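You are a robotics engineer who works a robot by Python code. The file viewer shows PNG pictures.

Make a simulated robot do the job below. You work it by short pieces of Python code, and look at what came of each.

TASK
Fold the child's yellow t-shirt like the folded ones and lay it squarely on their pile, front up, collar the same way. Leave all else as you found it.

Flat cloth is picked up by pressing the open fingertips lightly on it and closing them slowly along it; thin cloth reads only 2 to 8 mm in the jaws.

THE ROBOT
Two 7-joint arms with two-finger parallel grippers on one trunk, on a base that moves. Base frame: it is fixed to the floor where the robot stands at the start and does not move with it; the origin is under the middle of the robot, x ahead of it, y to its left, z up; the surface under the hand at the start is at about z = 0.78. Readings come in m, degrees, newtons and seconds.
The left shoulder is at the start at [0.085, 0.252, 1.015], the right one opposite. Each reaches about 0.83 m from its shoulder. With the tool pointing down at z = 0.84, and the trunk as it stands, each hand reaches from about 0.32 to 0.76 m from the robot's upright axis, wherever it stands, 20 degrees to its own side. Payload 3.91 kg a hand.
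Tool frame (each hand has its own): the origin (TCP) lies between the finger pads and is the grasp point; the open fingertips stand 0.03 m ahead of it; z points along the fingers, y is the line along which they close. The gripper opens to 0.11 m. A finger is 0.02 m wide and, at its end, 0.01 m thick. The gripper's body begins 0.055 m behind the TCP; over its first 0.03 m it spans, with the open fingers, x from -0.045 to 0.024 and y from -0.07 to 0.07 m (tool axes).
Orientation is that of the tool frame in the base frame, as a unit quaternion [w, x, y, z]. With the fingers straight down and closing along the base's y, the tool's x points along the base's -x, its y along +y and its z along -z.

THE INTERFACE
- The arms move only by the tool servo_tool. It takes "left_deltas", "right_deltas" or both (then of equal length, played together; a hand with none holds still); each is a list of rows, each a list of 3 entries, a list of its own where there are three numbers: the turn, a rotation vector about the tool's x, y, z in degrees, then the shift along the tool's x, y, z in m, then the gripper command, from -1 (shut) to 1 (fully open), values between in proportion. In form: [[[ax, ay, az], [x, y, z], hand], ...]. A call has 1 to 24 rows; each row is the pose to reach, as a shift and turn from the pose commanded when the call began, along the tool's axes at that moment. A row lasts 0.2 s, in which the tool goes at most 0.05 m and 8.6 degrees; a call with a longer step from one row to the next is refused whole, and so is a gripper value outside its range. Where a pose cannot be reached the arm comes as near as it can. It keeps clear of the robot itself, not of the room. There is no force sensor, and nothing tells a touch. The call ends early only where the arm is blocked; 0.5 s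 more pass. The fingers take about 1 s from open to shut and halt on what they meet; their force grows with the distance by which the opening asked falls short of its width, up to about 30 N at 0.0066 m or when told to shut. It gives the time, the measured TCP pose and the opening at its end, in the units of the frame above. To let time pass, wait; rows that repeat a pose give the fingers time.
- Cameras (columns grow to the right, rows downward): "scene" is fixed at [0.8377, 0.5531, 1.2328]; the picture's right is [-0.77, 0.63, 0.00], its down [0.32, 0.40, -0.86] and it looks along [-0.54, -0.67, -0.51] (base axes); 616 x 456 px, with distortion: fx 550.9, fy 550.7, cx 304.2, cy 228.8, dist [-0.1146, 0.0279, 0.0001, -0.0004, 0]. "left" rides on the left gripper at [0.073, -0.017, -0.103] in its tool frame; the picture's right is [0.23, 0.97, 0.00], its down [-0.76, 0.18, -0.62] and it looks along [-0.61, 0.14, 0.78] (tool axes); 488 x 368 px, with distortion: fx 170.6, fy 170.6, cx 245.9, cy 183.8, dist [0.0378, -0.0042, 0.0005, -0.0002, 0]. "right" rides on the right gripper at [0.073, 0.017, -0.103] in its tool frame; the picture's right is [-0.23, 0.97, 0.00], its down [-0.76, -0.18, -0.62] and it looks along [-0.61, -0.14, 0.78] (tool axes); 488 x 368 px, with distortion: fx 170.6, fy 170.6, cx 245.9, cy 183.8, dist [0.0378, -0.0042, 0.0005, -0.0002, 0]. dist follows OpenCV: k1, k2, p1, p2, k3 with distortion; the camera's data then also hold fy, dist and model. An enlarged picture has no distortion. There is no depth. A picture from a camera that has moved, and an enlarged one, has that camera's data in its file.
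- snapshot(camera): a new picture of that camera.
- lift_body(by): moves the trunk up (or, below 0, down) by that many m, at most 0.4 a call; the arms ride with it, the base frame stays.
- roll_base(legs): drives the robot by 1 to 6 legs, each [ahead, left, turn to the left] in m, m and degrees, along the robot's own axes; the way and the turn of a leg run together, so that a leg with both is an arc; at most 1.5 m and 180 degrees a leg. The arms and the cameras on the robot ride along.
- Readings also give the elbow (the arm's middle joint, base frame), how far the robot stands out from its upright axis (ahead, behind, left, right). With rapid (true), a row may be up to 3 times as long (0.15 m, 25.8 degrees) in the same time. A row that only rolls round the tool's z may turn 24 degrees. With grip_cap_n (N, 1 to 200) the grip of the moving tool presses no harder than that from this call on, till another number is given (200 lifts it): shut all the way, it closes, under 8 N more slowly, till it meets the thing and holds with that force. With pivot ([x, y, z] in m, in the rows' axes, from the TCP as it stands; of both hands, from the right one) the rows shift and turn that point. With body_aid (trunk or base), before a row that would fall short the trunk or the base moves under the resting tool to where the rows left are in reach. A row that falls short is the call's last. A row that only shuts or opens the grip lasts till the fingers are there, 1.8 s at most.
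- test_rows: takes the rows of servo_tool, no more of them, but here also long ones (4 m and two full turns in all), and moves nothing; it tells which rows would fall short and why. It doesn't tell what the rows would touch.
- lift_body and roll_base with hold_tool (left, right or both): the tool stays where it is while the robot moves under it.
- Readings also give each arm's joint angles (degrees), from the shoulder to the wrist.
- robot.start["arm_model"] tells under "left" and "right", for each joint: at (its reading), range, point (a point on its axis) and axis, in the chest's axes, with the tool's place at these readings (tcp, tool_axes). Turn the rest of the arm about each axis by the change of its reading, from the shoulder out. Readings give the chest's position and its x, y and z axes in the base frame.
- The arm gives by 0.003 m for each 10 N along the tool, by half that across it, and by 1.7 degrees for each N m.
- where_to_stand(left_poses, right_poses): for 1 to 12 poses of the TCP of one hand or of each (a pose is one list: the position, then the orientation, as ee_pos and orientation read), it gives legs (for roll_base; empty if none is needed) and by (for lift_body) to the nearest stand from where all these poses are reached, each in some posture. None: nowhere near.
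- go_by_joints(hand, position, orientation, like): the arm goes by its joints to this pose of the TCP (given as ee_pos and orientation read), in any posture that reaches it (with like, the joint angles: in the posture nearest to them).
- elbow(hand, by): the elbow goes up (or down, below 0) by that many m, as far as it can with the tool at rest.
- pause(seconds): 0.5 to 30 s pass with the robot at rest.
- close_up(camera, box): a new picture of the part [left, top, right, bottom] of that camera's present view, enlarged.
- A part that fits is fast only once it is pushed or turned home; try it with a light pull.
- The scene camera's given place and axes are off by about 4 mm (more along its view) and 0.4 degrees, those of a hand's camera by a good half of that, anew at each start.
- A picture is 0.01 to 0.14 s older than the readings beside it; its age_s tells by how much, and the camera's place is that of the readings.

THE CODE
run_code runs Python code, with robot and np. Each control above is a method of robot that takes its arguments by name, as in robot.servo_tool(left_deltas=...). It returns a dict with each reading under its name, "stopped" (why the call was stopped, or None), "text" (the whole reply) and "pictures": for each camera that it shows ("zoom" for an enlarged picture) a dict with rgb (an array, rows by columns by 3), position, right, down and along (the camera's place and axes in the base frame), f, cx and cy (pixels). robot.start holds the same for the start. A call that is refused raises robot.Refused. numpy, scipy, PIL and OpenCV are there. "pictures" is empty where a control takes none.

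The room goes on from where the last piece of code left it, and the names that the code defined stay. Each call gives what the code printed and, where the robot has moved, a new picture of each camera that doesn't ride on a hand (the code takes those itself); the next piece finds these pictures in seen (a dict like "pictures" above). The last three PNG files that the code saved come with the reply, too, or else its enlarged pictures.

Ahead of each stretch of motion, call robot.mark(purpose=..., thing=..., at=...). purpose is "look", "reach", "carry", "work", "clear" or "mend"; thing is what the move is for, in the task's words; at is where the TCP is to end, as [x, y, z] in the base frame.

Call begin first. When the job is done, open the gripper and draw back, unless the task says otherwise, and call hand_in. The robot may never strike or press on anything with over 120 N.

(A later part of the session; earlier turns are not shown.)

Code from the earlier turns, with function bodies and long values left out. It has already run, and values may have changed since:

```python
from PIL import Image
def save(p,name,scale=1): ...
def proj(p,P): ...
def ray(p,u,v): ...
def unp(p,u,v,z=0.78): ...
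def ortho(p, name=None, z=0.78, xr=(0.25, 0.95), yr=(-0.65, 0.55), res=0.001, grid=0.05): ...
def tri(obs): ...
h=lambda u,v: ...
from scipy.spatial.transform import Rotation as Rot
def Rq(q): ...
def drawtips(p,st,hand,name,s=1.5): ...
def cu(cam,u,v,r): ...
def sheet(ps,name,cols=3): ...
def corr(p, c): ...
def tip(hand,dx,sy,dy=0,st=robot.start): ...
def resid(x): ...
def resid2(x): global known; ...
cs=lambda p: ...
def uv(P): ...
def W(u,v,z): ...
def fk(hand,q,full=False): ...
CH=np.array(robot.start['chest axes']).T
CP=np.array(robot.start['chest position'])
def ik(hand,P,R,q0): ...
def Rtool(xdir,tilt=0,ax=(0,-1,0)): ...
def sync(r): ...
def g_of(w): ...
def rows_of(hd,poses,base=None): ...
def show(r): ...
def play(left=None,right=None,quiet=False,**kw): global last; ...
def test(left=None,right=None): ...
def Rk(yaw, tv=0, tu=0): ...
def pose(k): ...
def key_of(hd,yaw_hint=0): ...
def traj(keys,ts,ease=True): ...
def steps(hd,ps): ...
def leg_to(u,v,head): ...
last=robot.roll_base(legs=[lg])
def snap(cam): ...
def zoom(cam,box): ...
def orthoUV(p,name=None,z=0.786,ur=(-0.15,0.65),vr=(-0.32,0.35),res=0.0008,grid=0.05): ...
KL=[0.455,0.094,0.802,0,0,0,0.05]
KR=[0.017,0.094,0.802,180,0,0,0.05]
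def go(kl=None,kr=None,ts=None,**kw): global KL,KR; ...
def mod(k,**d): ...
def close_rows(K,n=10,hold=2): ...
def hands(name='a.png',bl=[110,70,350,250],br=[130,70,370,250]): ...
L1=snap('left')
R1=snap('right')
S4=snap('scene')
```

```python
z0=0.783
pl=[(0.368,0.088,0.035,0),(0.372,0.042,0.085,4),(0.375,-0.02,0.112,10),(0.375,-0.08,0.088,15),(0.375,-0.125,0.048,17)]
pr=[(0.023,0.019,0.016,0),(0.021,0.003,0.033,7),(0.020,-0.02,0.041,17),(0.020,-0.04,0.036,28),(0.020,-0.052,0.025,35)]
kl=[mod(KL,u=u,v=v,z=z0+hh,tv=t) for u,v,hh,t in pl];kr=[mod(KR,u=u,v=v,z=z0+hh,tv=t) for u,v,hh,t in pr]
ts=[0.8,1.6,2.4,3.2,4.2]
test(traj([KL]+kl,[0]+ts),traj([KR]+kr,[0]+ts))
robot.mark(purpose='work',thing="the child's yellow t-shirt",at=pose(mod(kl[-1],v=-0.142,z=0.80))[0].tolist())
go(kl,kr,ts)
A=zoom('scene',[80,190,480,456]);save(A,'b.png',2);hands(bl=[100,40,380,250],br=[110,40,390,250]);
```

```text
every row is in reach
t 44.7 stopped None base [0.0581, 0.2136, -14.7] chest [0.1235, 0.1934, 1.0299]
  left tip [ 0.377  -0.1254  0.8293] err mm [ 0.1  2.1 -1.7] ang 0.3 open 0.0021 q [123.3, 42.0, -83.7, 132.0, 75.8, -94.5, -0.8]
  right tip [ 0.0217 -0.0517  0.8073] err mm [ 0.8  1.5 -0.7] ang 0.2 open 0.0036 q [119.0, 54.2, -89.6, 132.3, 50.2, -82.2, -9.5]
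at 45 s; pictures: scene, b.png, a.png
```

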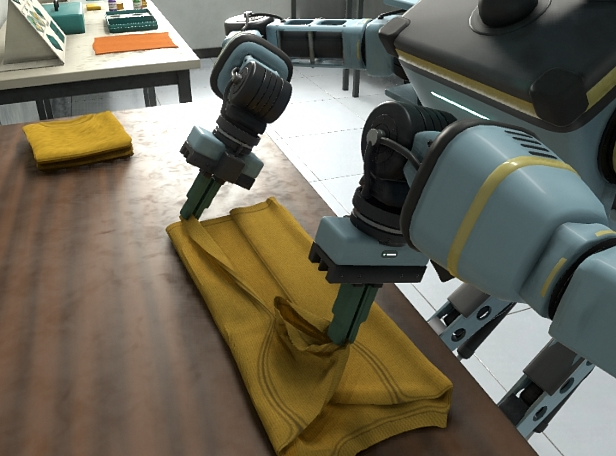

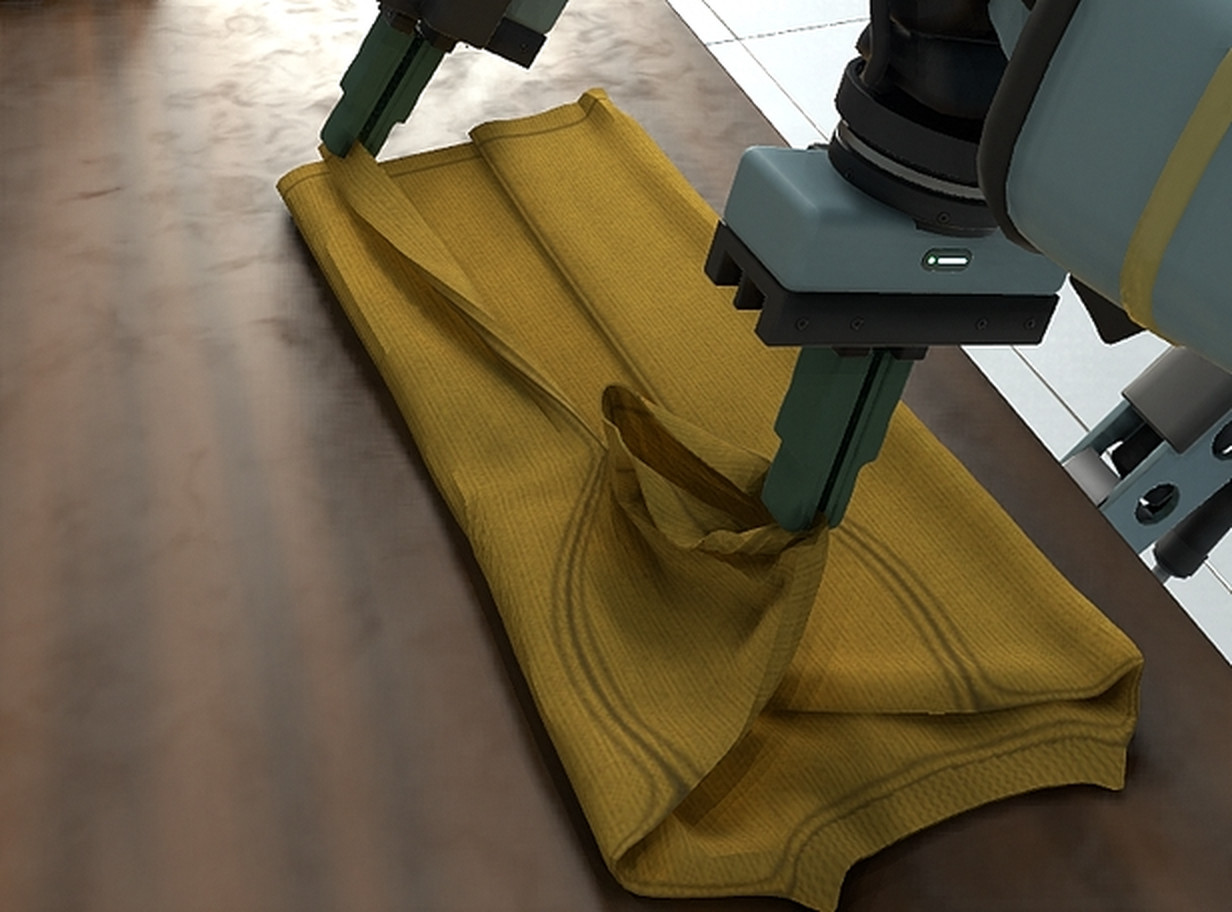

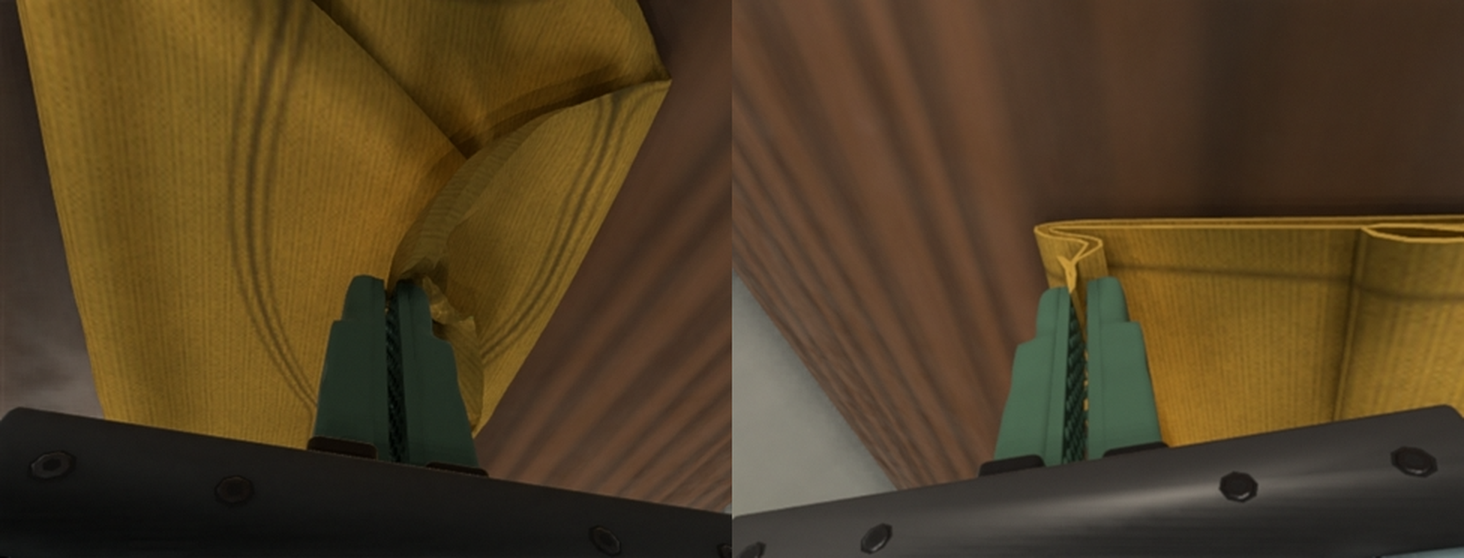

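```python
S5=snap('scene');orthoUV(S5,'a.png',z=0.789,ur=(-0.05,0.55),vr=(-0.27,0.08),res=0.0005);
L1=snap('left');R1=snap('right')
Image.fromarray(np.hstack([orthoUV(L1,ur=(0.25,0.55),vr=(-0.27,0.08),res=0.0005,z=0.789),orthoUV(R1,ur=(-0.1,0.2),vr=(-0.27,0.08),res=0.0005,z=0.787)])).save('b.png')
```

```text
at 45 s; pictures: a.png, b.png
```

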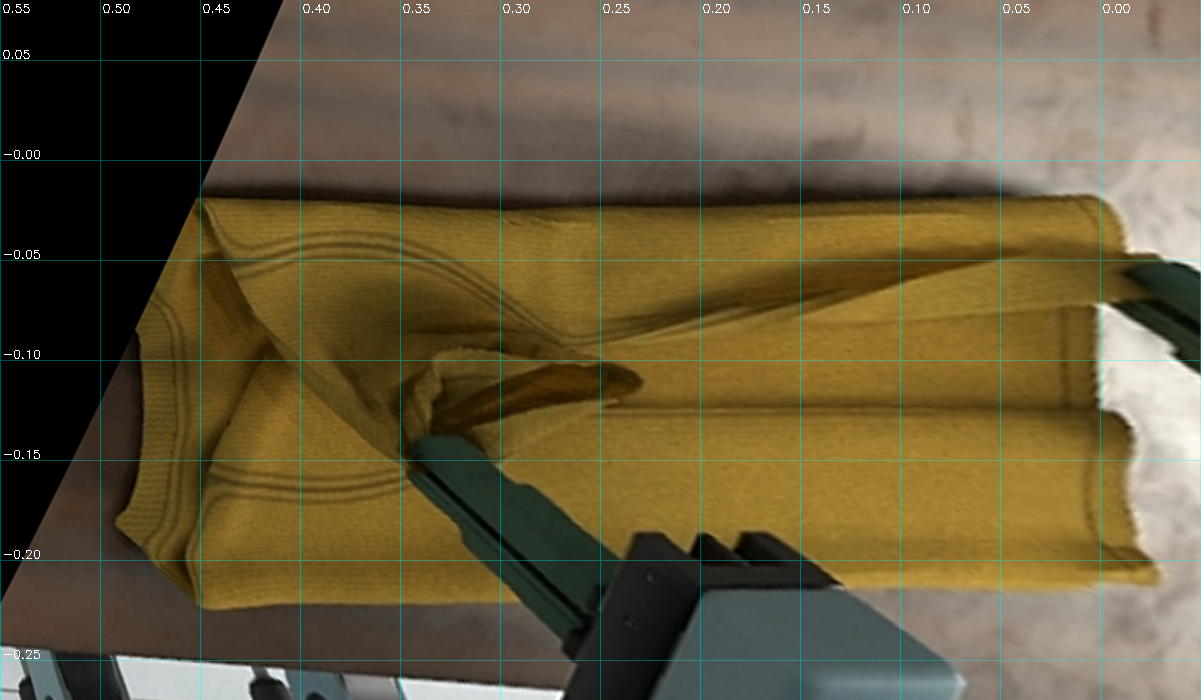

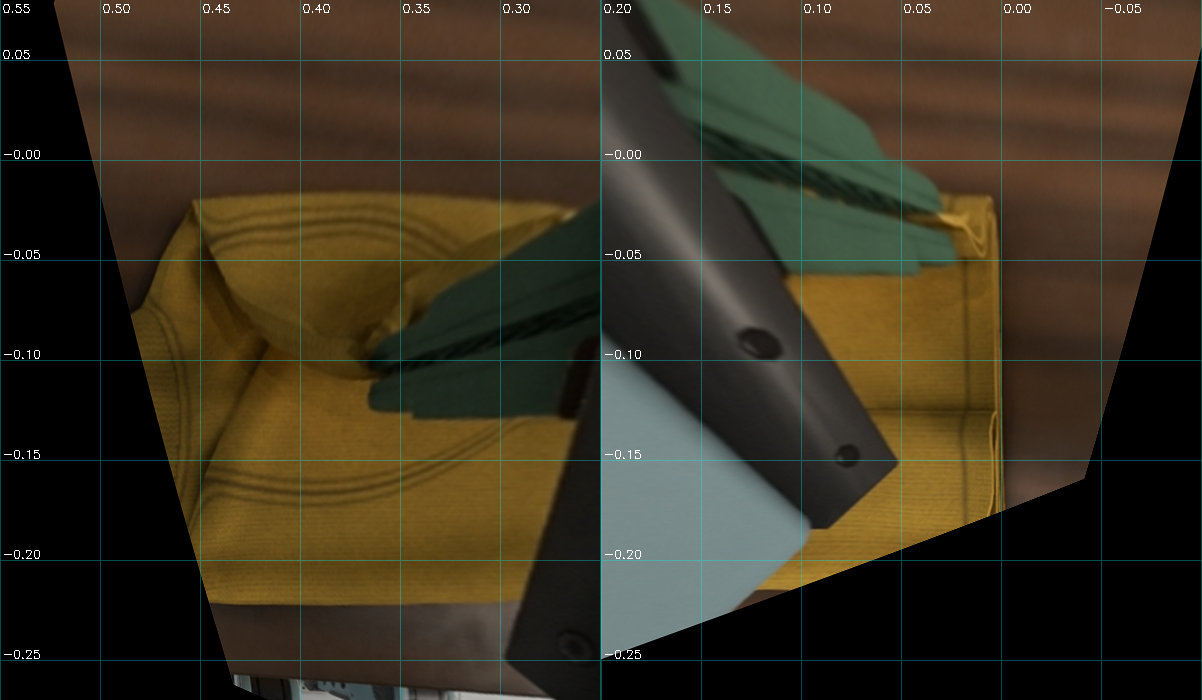

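```python
kl=[mod(KL,u=0.377,v=-0.168,z=0.805,tv=13)];kr=[mod(KR,u=0.019,v=-0.084,z=0.798,tv=42)]
test(traj([KL]+kl,[0,1.4]),traj([KR]+kr,[0,1.4]))
go(kl,kr,[1.4])
S5=snap('scene');orthoUV(S5,'c.png',z=0.789,ur=(-0.05,0.55),vr=(-0.27,0.08),res=0.0005);
A=zoom('scene',[80,190,480,456]);save(A,'b.png',2);hands(bl=[100,40,380,250],br=[110,40,390,250]);
```

```text
every row is in reach
t 46.4 stopped None base [0.0581, 0.2136, -14.7] chest [0.1228, 0.1939, 1.0264]
  left tip [ 0.3787 -0.1672  0.804 ] err mm [ 1.2  1.4 -1. ] ang 0.3 open 0.0021 q [121.6, 42.7, -86.0, 137.5, 76.8, -94.2, 4.4]
  right tip [ 0.0189 -0.0828  0.799 ] err mm [ 1.1 -0.5  1. ] ang 0.2 open 0.0036 q [116.8, 57.2, -94.0, 142.1, 36.7, -84.2, -1.4]
at 47 s; pictures: scene, c.png, b.png, a.png
```

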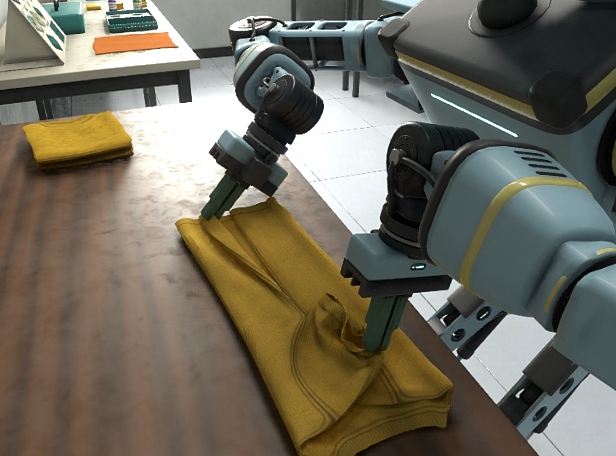

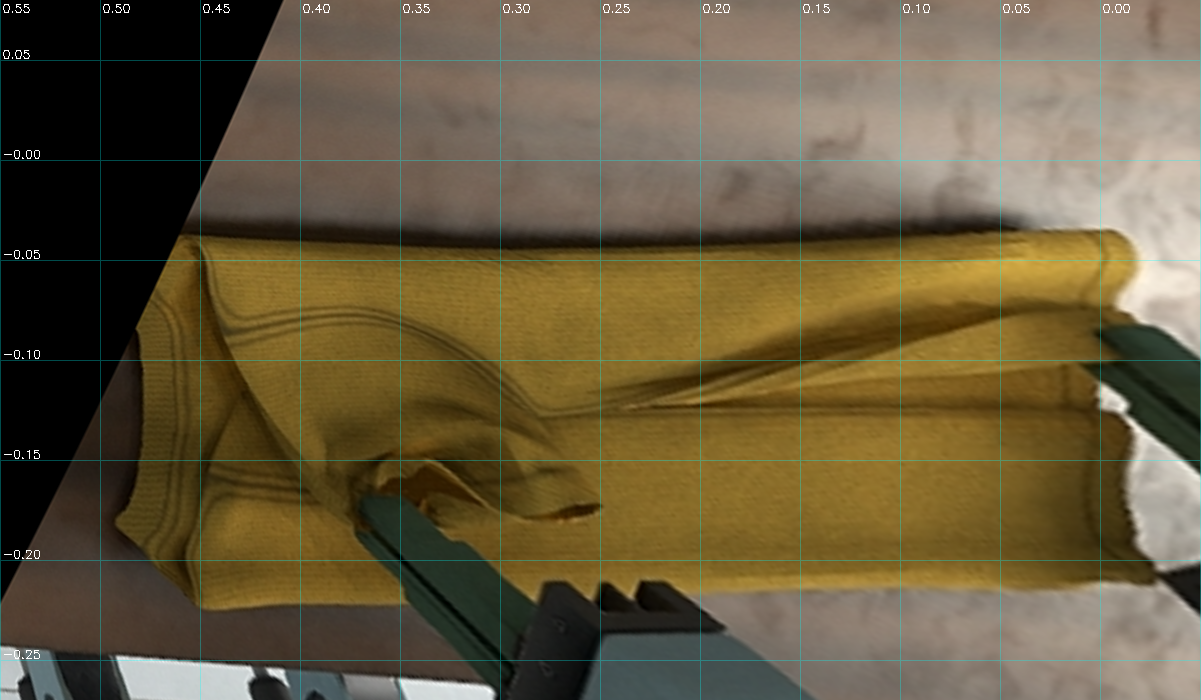

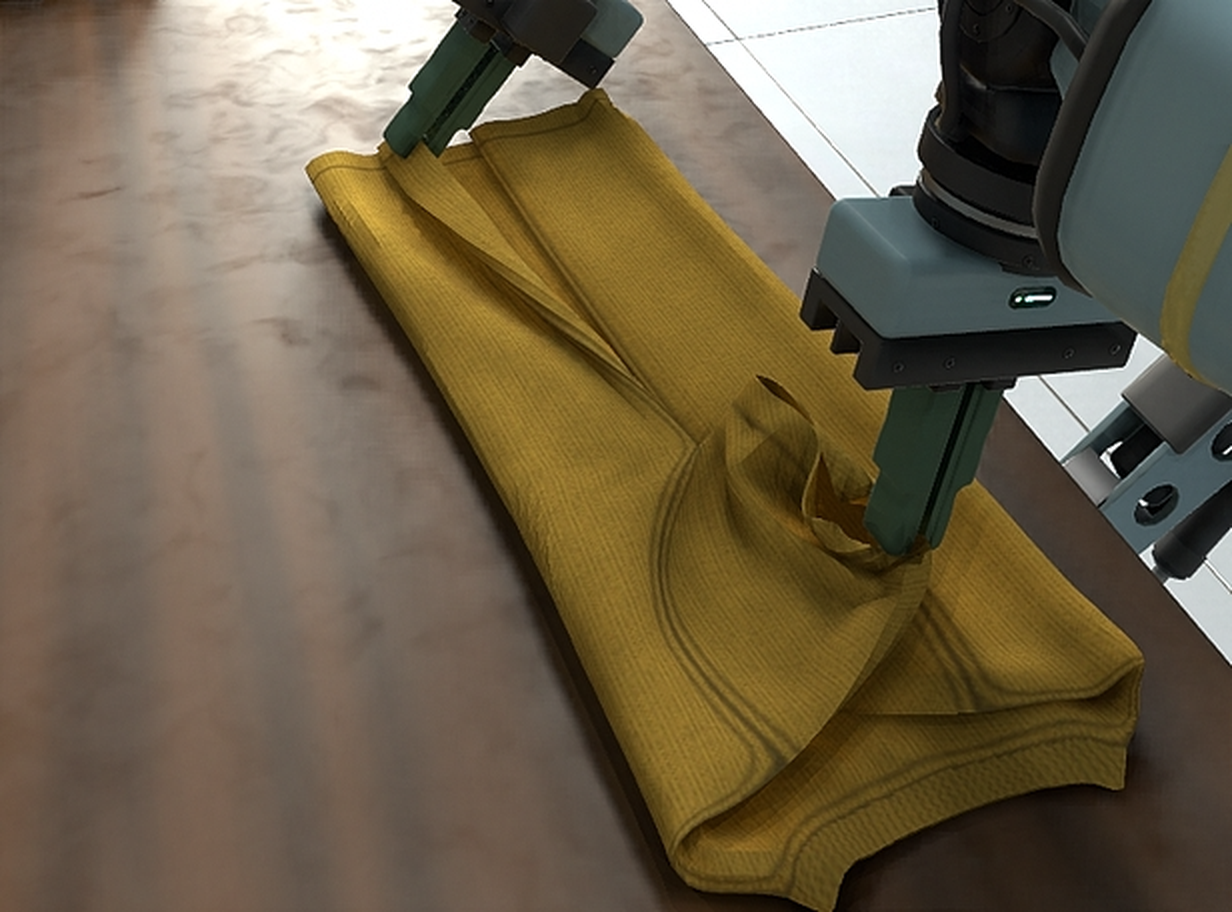

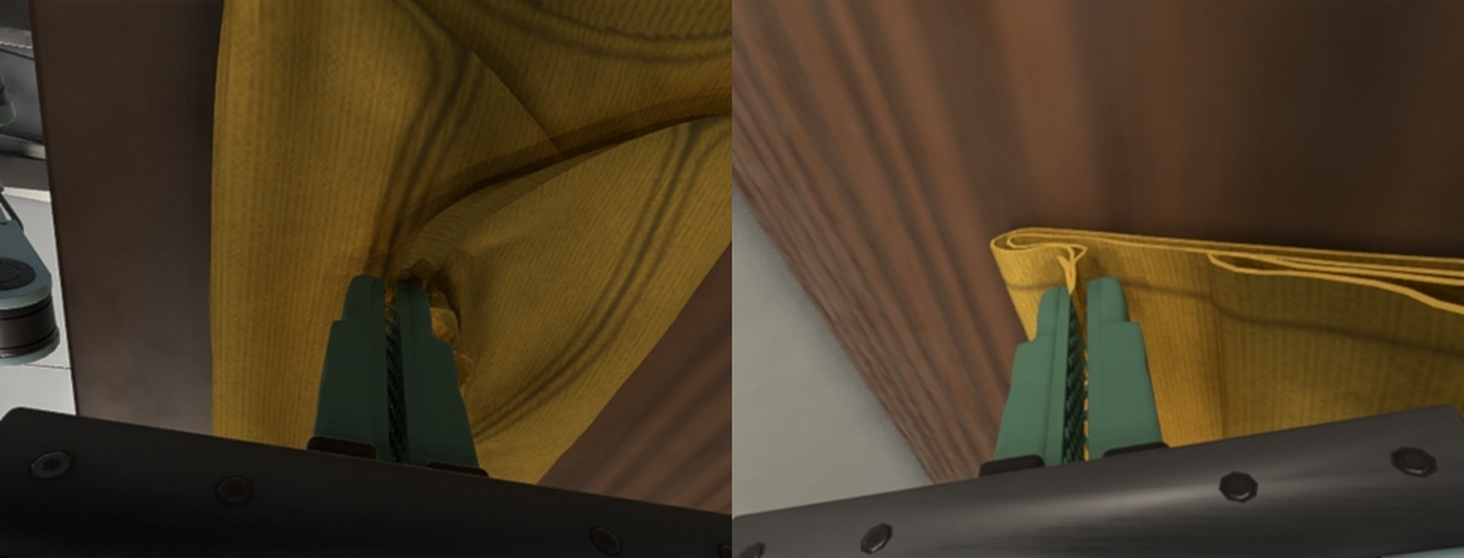

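```python
kl=[mod(KL,v=-0.178,z=0.808,w=0.024,tv=11),mod(KL,v=-0.197,z=0.825,w=0.035,tv=6),mod(KL,v=-0.195,z=0.875,w=0.045,tv=0)]
kr=[mod(KR,v=-0.094,z=0.805,w=0.022,tv=37),mod(KR,v=-0.118,z=0.82,w=0.035,tv=26),mod(KR,v=-0.13,z=0.875,w=0.045,tv=10)]
ts=[0.8,1.6,2.4]
test(traj([KL]+kl,[0]+ts),traj([KR]+kr,[0]+ts))
robot.mark(purpose='clear',thing="the child's yellow t-shirt",at=pose(kl[-1])[0].tolist())
go(kl,kr,ts)
S5=snap('scene');orthoUV(S5,'c.png',z=0.789,ur=(-0.05,0.55),vr=(-0.27,0.08),res=0.0005);
A=zoom('scene',[80,190,480,456]);save(A,'b.png',2);hands(bl=[60,0,488,260],br=[60,0,488,260]);
```

```text
every row is in reach
t 49.5 stopped None base [0.0581, 0.2136, -14.7] chest [0.1229, 0.194, 1.0264]
  left tip [ 0.3773 -0.1952  0.874 ] err mm [-0.3  0.4 -1. ] ang 0.3 open 0.0445 q [127.6, 41.3, -76.5, 131.5, 101.6, -100.0, 1.9]
  right tip [ 0.0216 -0.1304  0.8748] err mm [ 0.3  2.5 -0.2] ang 0.3 open 0.0446 q [129.6, 52.8, -80.2, 128.9, 91.2, -96.1, -14.4]
at 49 s; pictures: scene, c.png, b.png, a.png
```

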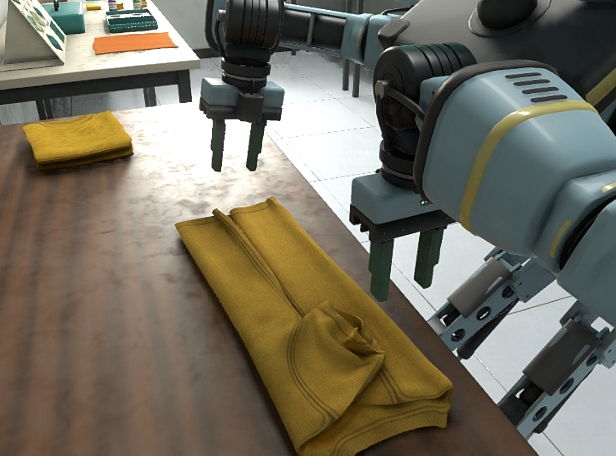

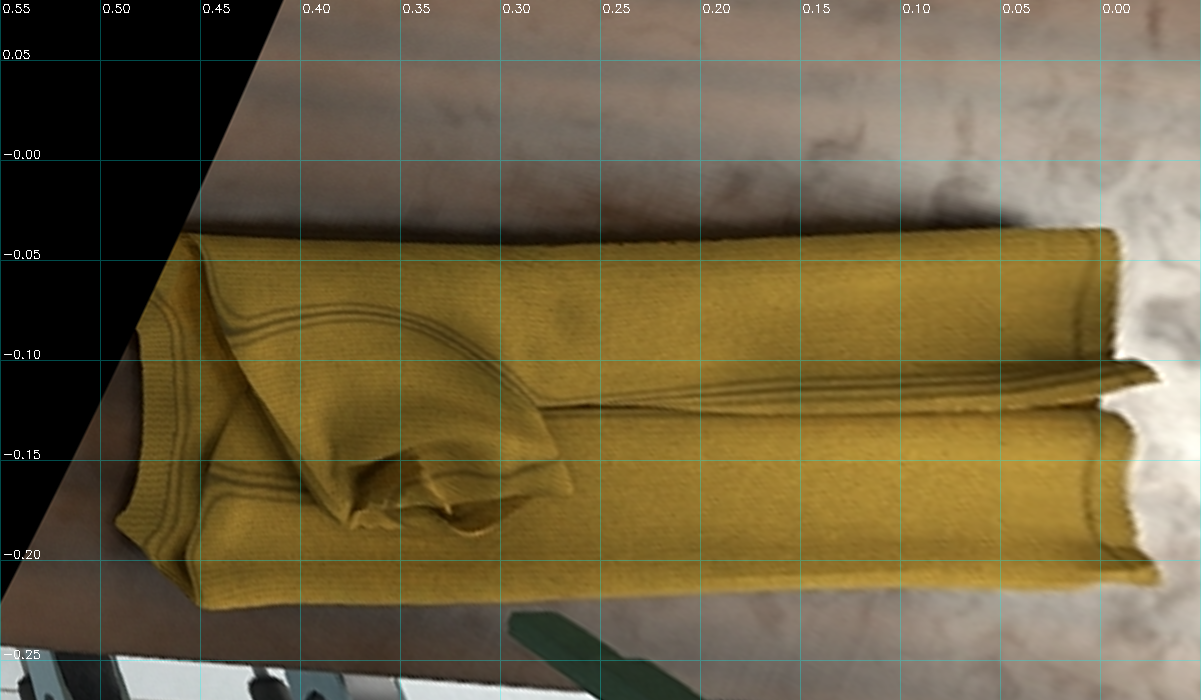

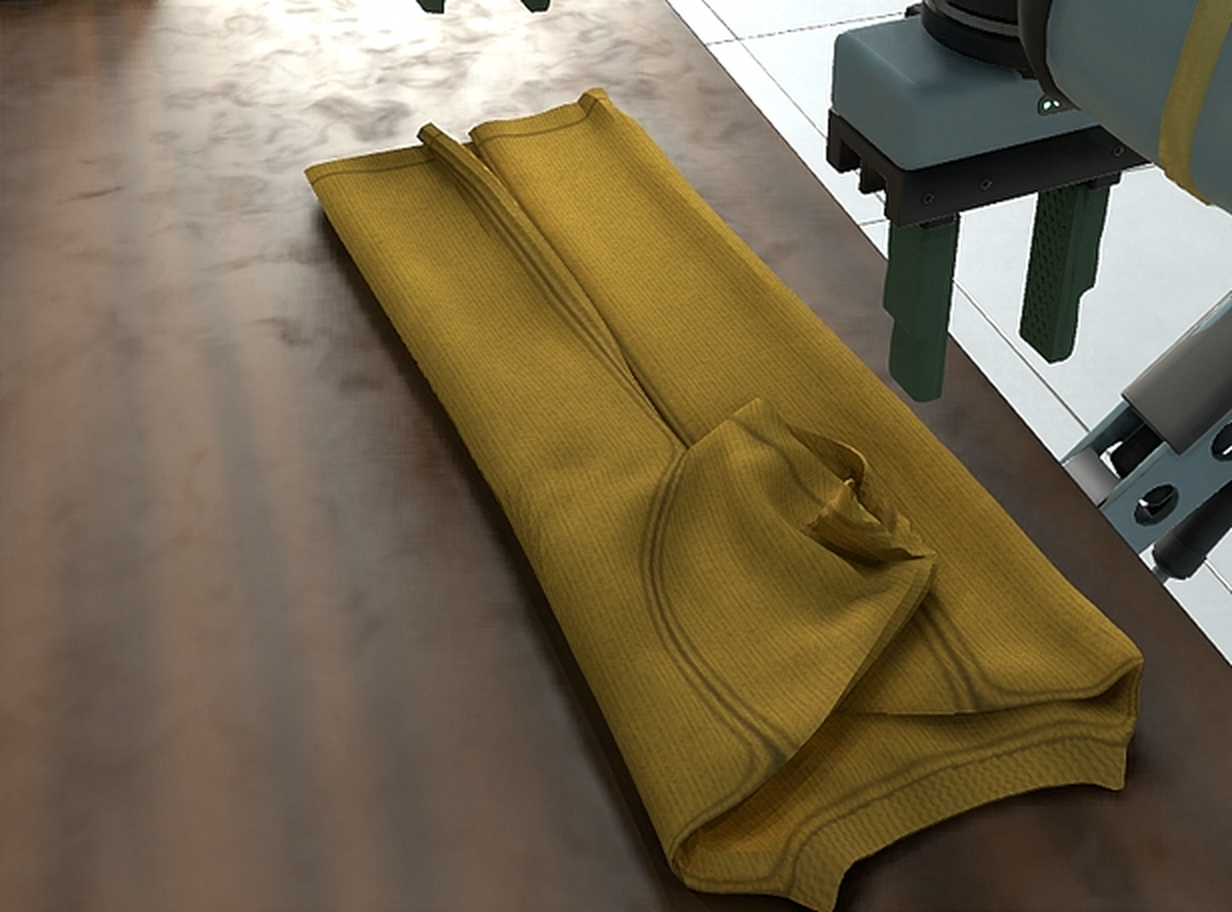

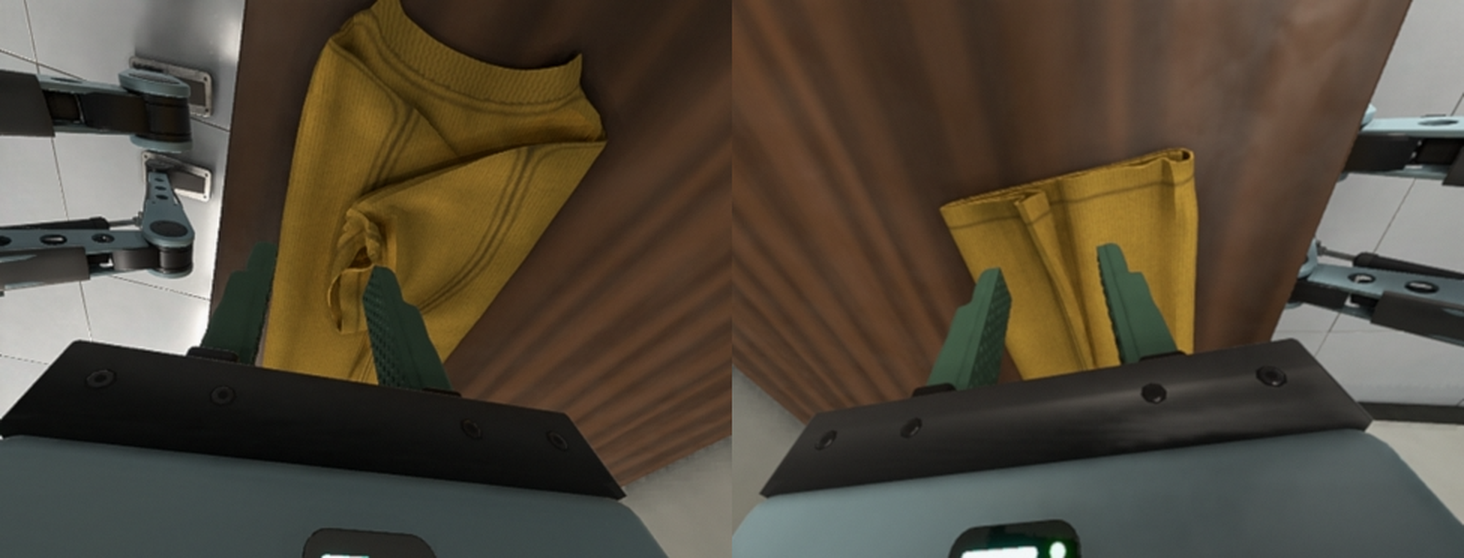

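```python
A=zoom('scene',[290,280,410,370]);save(A,'a.png',1.5)
B=zoom('left',[220,100,340,210]);save(B,'b.png',1.8)
C=zoom('right',[170,60,350,190]);save(C,'c.png',1.8)
```

```text
at 49 s; pictures: a.png, b.png, c.png
```

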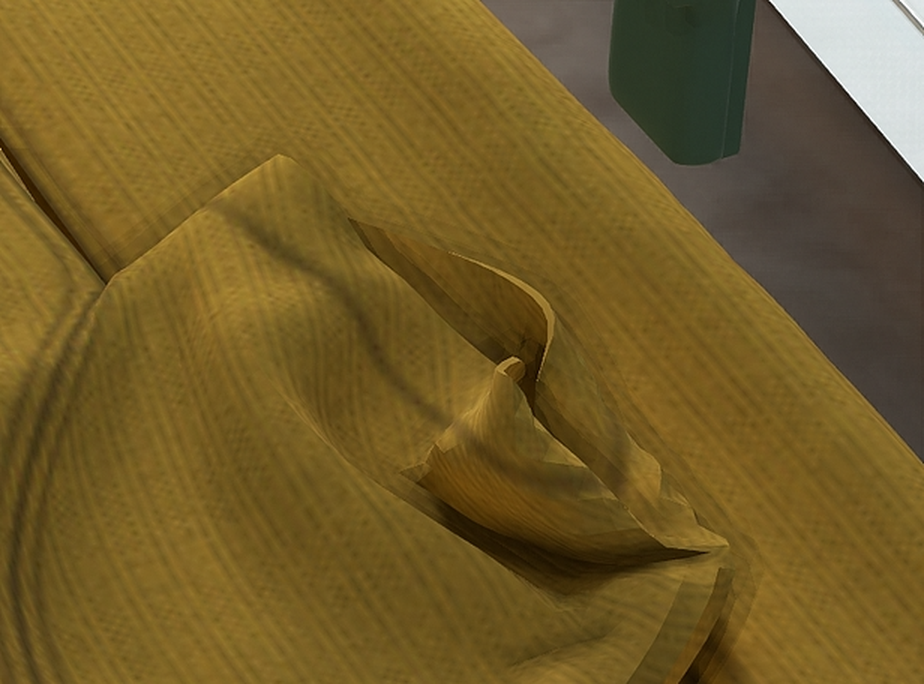

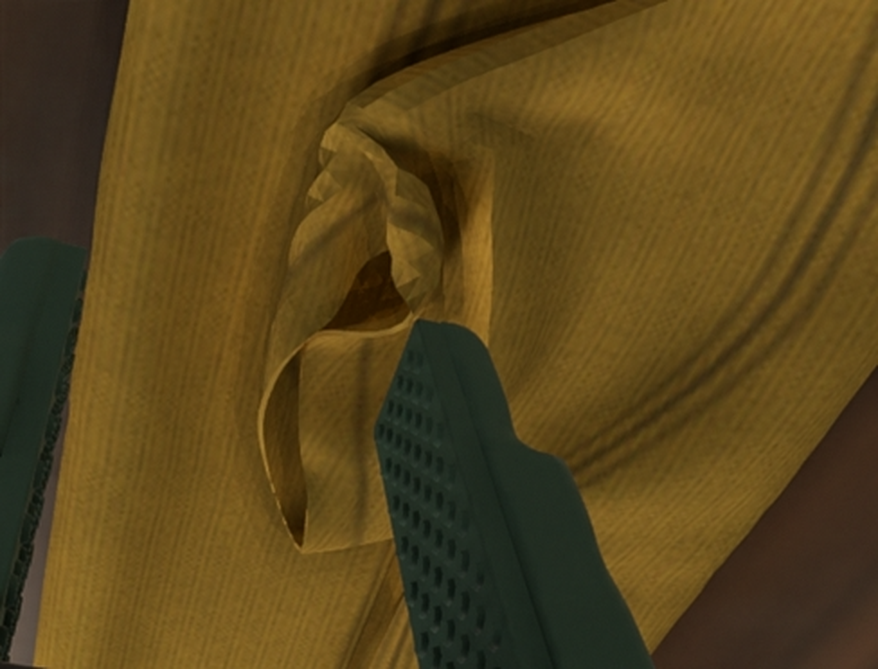

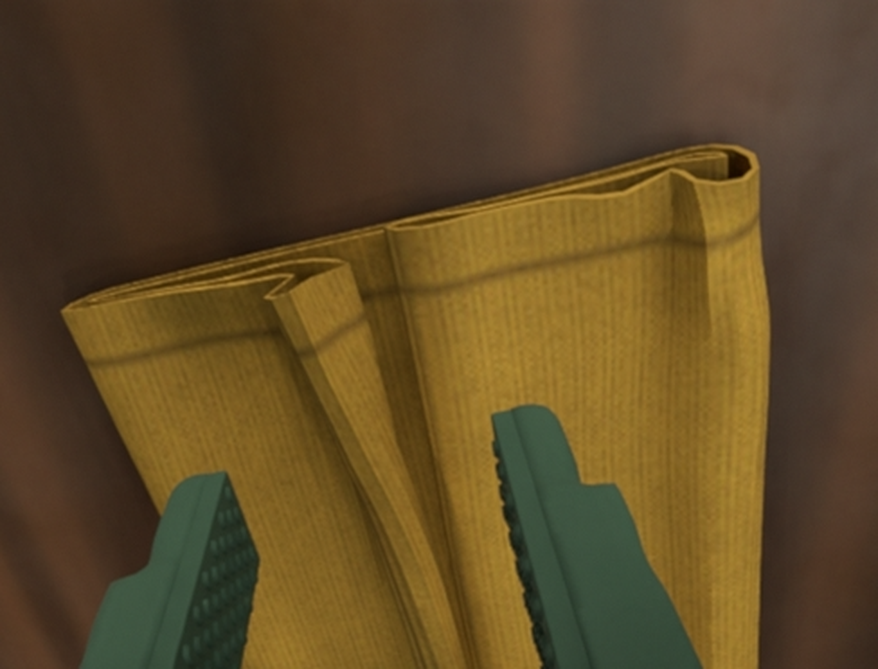

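```python
X,e=tri([(A,508/1.5,362/1.5),(B,415/1.8,318/1.8)]);print('peak',uv(X),e)
X,e=tri([(A,727/1.5,545/1.5),(B,335/1.8,122/1.8)]);print('corner',uv(X),e)
X,e=tri([(A,280/1.5,155/1.5),(B,302/1.8,552/1.8)]);print('low corner',uv(X),e)
L6=snap('left');R6=snap('right');S6=snap('scene')
save(L6,'a.png',2.4);save(R6,'b.png',2.4);save(S6,'c.png',2)
print(last['text'])
```

```text
peak [ 0.3589 -0.1557  0.82  ] [0.0017 0.0017]
corner [ 0.3863 -0.1787  0.7985] [0.0013 0.0013]
low corner [ 0.2817 -0.1567  0.8033] [0.0009 0.0009]
clock: 49.5
left_ee_pos: [0.4568, 0.2583, 0.904]
left_orientation: [0.002, 0.789, 0.615, 0.001]
left_opening: 0.0445
left_joint angles: [127.6, 41.3, -76.5, 131.5, 101.6, -100.0, 1.9]
left_elbow: [0.5128, 0.5594, 1.0343]
right_ee_pos: [0.4265, -0.1013, 0.9043]
right_orientation: [0.055, -0.611, 0.787, -0.067]
right_opening: 0.0446
right_joint angles: [129.6, 52.8, -80.2, 128.9, 91.2, -96.1, -14.4]
right_elbow: [0.2304, -0.3487, 1.0406]
left joints allow a turn about the tool's z of: [170.0, -170.0]
right joints allow a turn about the tool's z of: [180.0, -150.0]
trunk travel left (down, up): [-0.275, 0.239]
robot x, y, heading: [0.0581, 0.2136, -14.7]
stands out: [0.483, 0.319, 0.519, 0.567]
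chest position: [0.1229, 0.194, 1.0264]
chest axes: [[0.7934, -0.2074, -0.5723], [0.2529, 0.9675, 0.0], [0.5536, -0.1448, 0.8201]]
at 49 s; pictures: a.png, b.png, c.png
```

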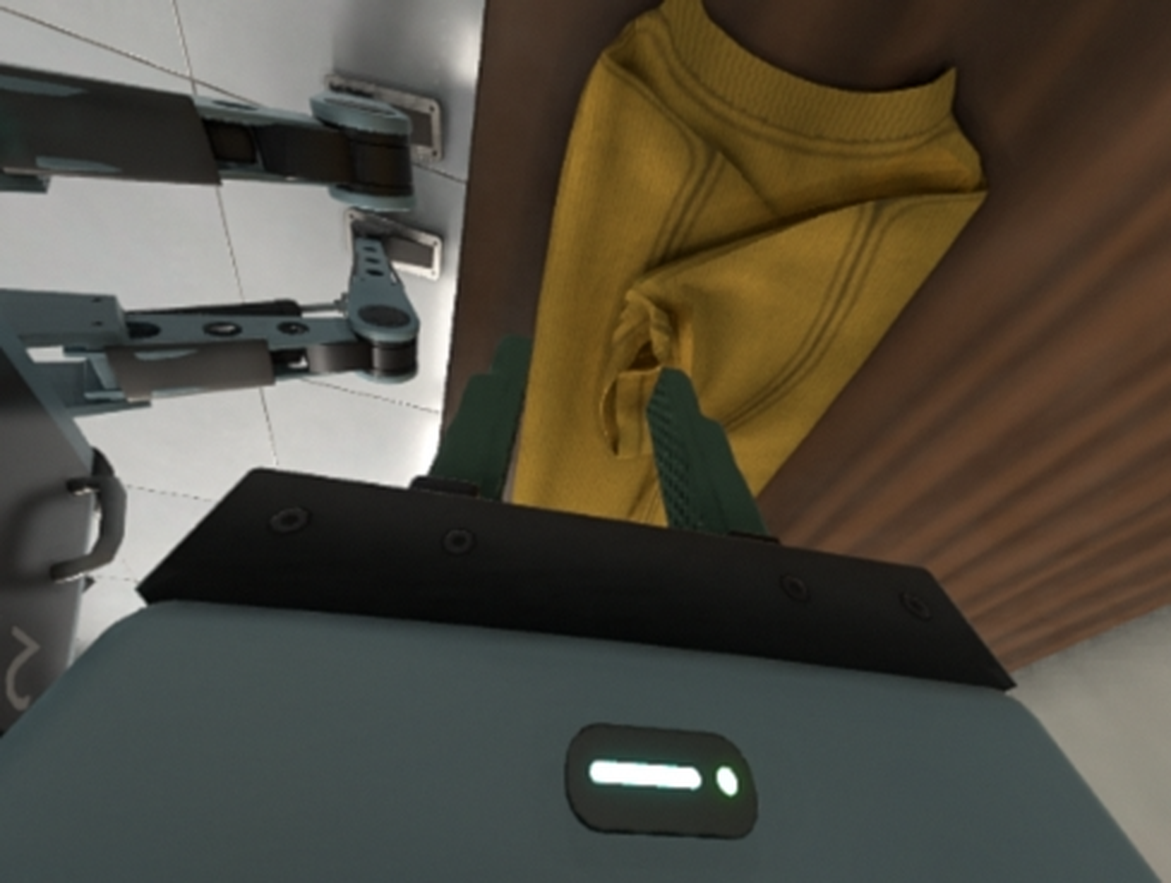

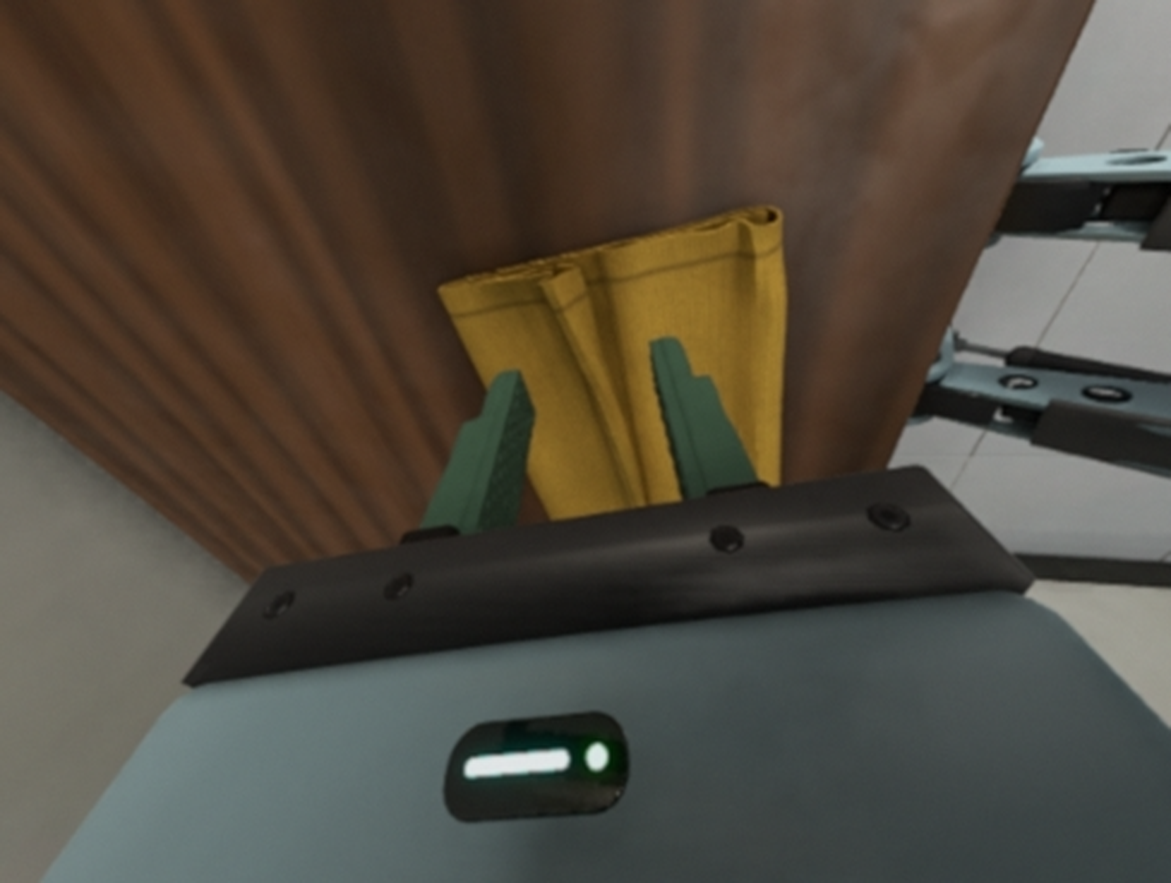

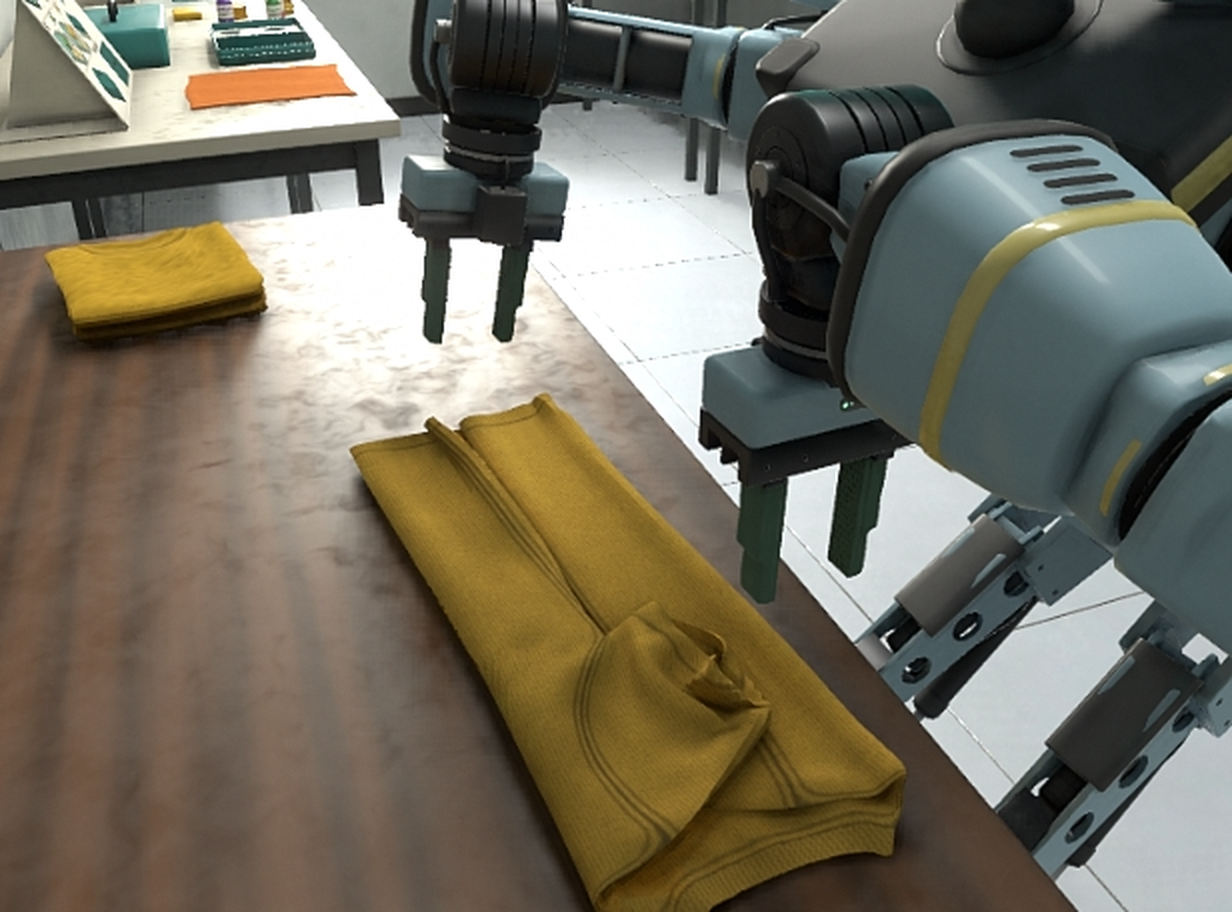

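```python
X,e=tri([(L6,95/2.4,485/2.4),(S6,830/2,330/2)]);
def baseframe(ub,vb,head=-14.36):
    Rb=Rot.from_euler('z',head,degrees=True).as_matrix();return Rb,W(ub,vb,0)
def ikk(hd,k,base,q0=None):
    P,R,_=pose(k);Rb,tb=baseframe(*base)
    if q0 is None: q0=np.array(last[hd+'_joint angles'])
    q,e,a=ik(hd,Rb.T@(P-tb),Rb.T@R,np.array(q0,float))
    pts=[CH@p+CP for p in fk(hd,q,True)[2]]
    return q,e,a,pts
def segd(a,b,c,d):
    t=np.linspace(0,1,15)[:,None];A_=a+(b-a)*t;B_=c+(d-c)*t
    return np.linalg.norm(A_[:,None]-B_[None],axis=2).min()
def study(kl,kr,base,ql=None,qr=None,pr=True):
    ql,el,al,pl=ikk('left',kl,base,ql);qr,er,ar,pr_=ikk('right',kr,base,qr)
    d=segd(pl[3],pl[5],pr_[3],pr_[5])
    if pr: print('L',np.round(kl[:6],2),ql.round(0),round(el),'| R',qr.round(0),round(er),'| gap',round(d,3))
    return ql,qr
for y in (-0.3,-0.25,-0.2,-0.15,-0.1,0,0.1,0.15,0.2,0.25):
    u=0.235+y
    study([u,-0.197,0.79,90,0,0,0],[u,-0.05,0.79,270,0,0,0],(0.235,-0.571),None,[125,30,-80,100,90,-95,-100])
```

```text
L [-6.0e-02 -2.0e-01  7.9e-01  9.0e+01  0.0e+00  0.0e+00] [123. -23. -90.  73.  86. -76.  97.] 39 | R [ 119.   56.  -84.  105.   87.  -92. -131.] 0 | gap 0.162
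L [-2.0e-02 -2.0e-01  7.9e-01  9.0e+01  0.0e+00  0.0e+00] [124. -23. -90.  73.  88. -84.  97.] 16 | R [ 119.   50.  -84.  105.   87.  -93. -124.] 0 | gap 0.135
L [ 3.0e-02 -2.0e-01  7.9e-01  9.0e+01  0.0e+00  0.0e+00] [122. -20. -89.  78.  87. -92.  98.] 0 | R [ 120.   43.  -84.  105.   87.  -93. -118.] 0 | gap 0.122
L [ 8.0e-02 -2.0e-01  7.9e-01  9.0e+01  0.0e+00  0.0e+00] [121. -11. -88.  90.  86. -93. 101.] 0 | R [ 120.   35.  -85.  102.   87.  -93. -113.] 0 | gap 0.129
L [ 0.13 -0.2   0.79 90.    0.    0.  ] [120.  -3. -87. 101.  86. -94. 103.] 0 | R [ 120.   28.  -85.   99.   86.  -93. -109.] 0 | gap 0.134
L [ 0.24 -0.2   0.79 90.    0.    0.  ] [119.  14. -85. 118.  86. -96. 103.] 0 | R [ 121.   12.  -86.   88.   86.  -93. -104.] 0 | gap 0.138
L [ 0.34 -0.2   0.79 90.    0.    0.  ] [118.  33. -84. 130.  87. -96.  96.] 0 | R [ 122.   -6.  -87.   69.   86.  -92. -105.] 0 | gap 0.138
L [ 0.38 -0.2   0.79 90.    0.    0.  ] [117.  43. -83. 134.  87. -95.  91.] 0 | R [ 122.  -16.  -87.   56.   86.  -92. -108.] 0 | gap 0.135
L [ 0.44 -0.2   0.79 90.    0.    0.  ] [117.  53. -82. 137.  87. -94.  83.] 0 | R [ 124.  -23.  -90.   47.   89.  -87. -110.] 8 | gap 0.133
L [ 0.48 -0.2   0.79 90.    0.    0.  ] [117.  63. -82. 137.  88. -93.  74.] 0 | R [ 124.  -23.  -90.   50.   88.  -79. -107.] 29 | gap 0.136
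at 49 s; pictures: none, as the robot has not moved
```

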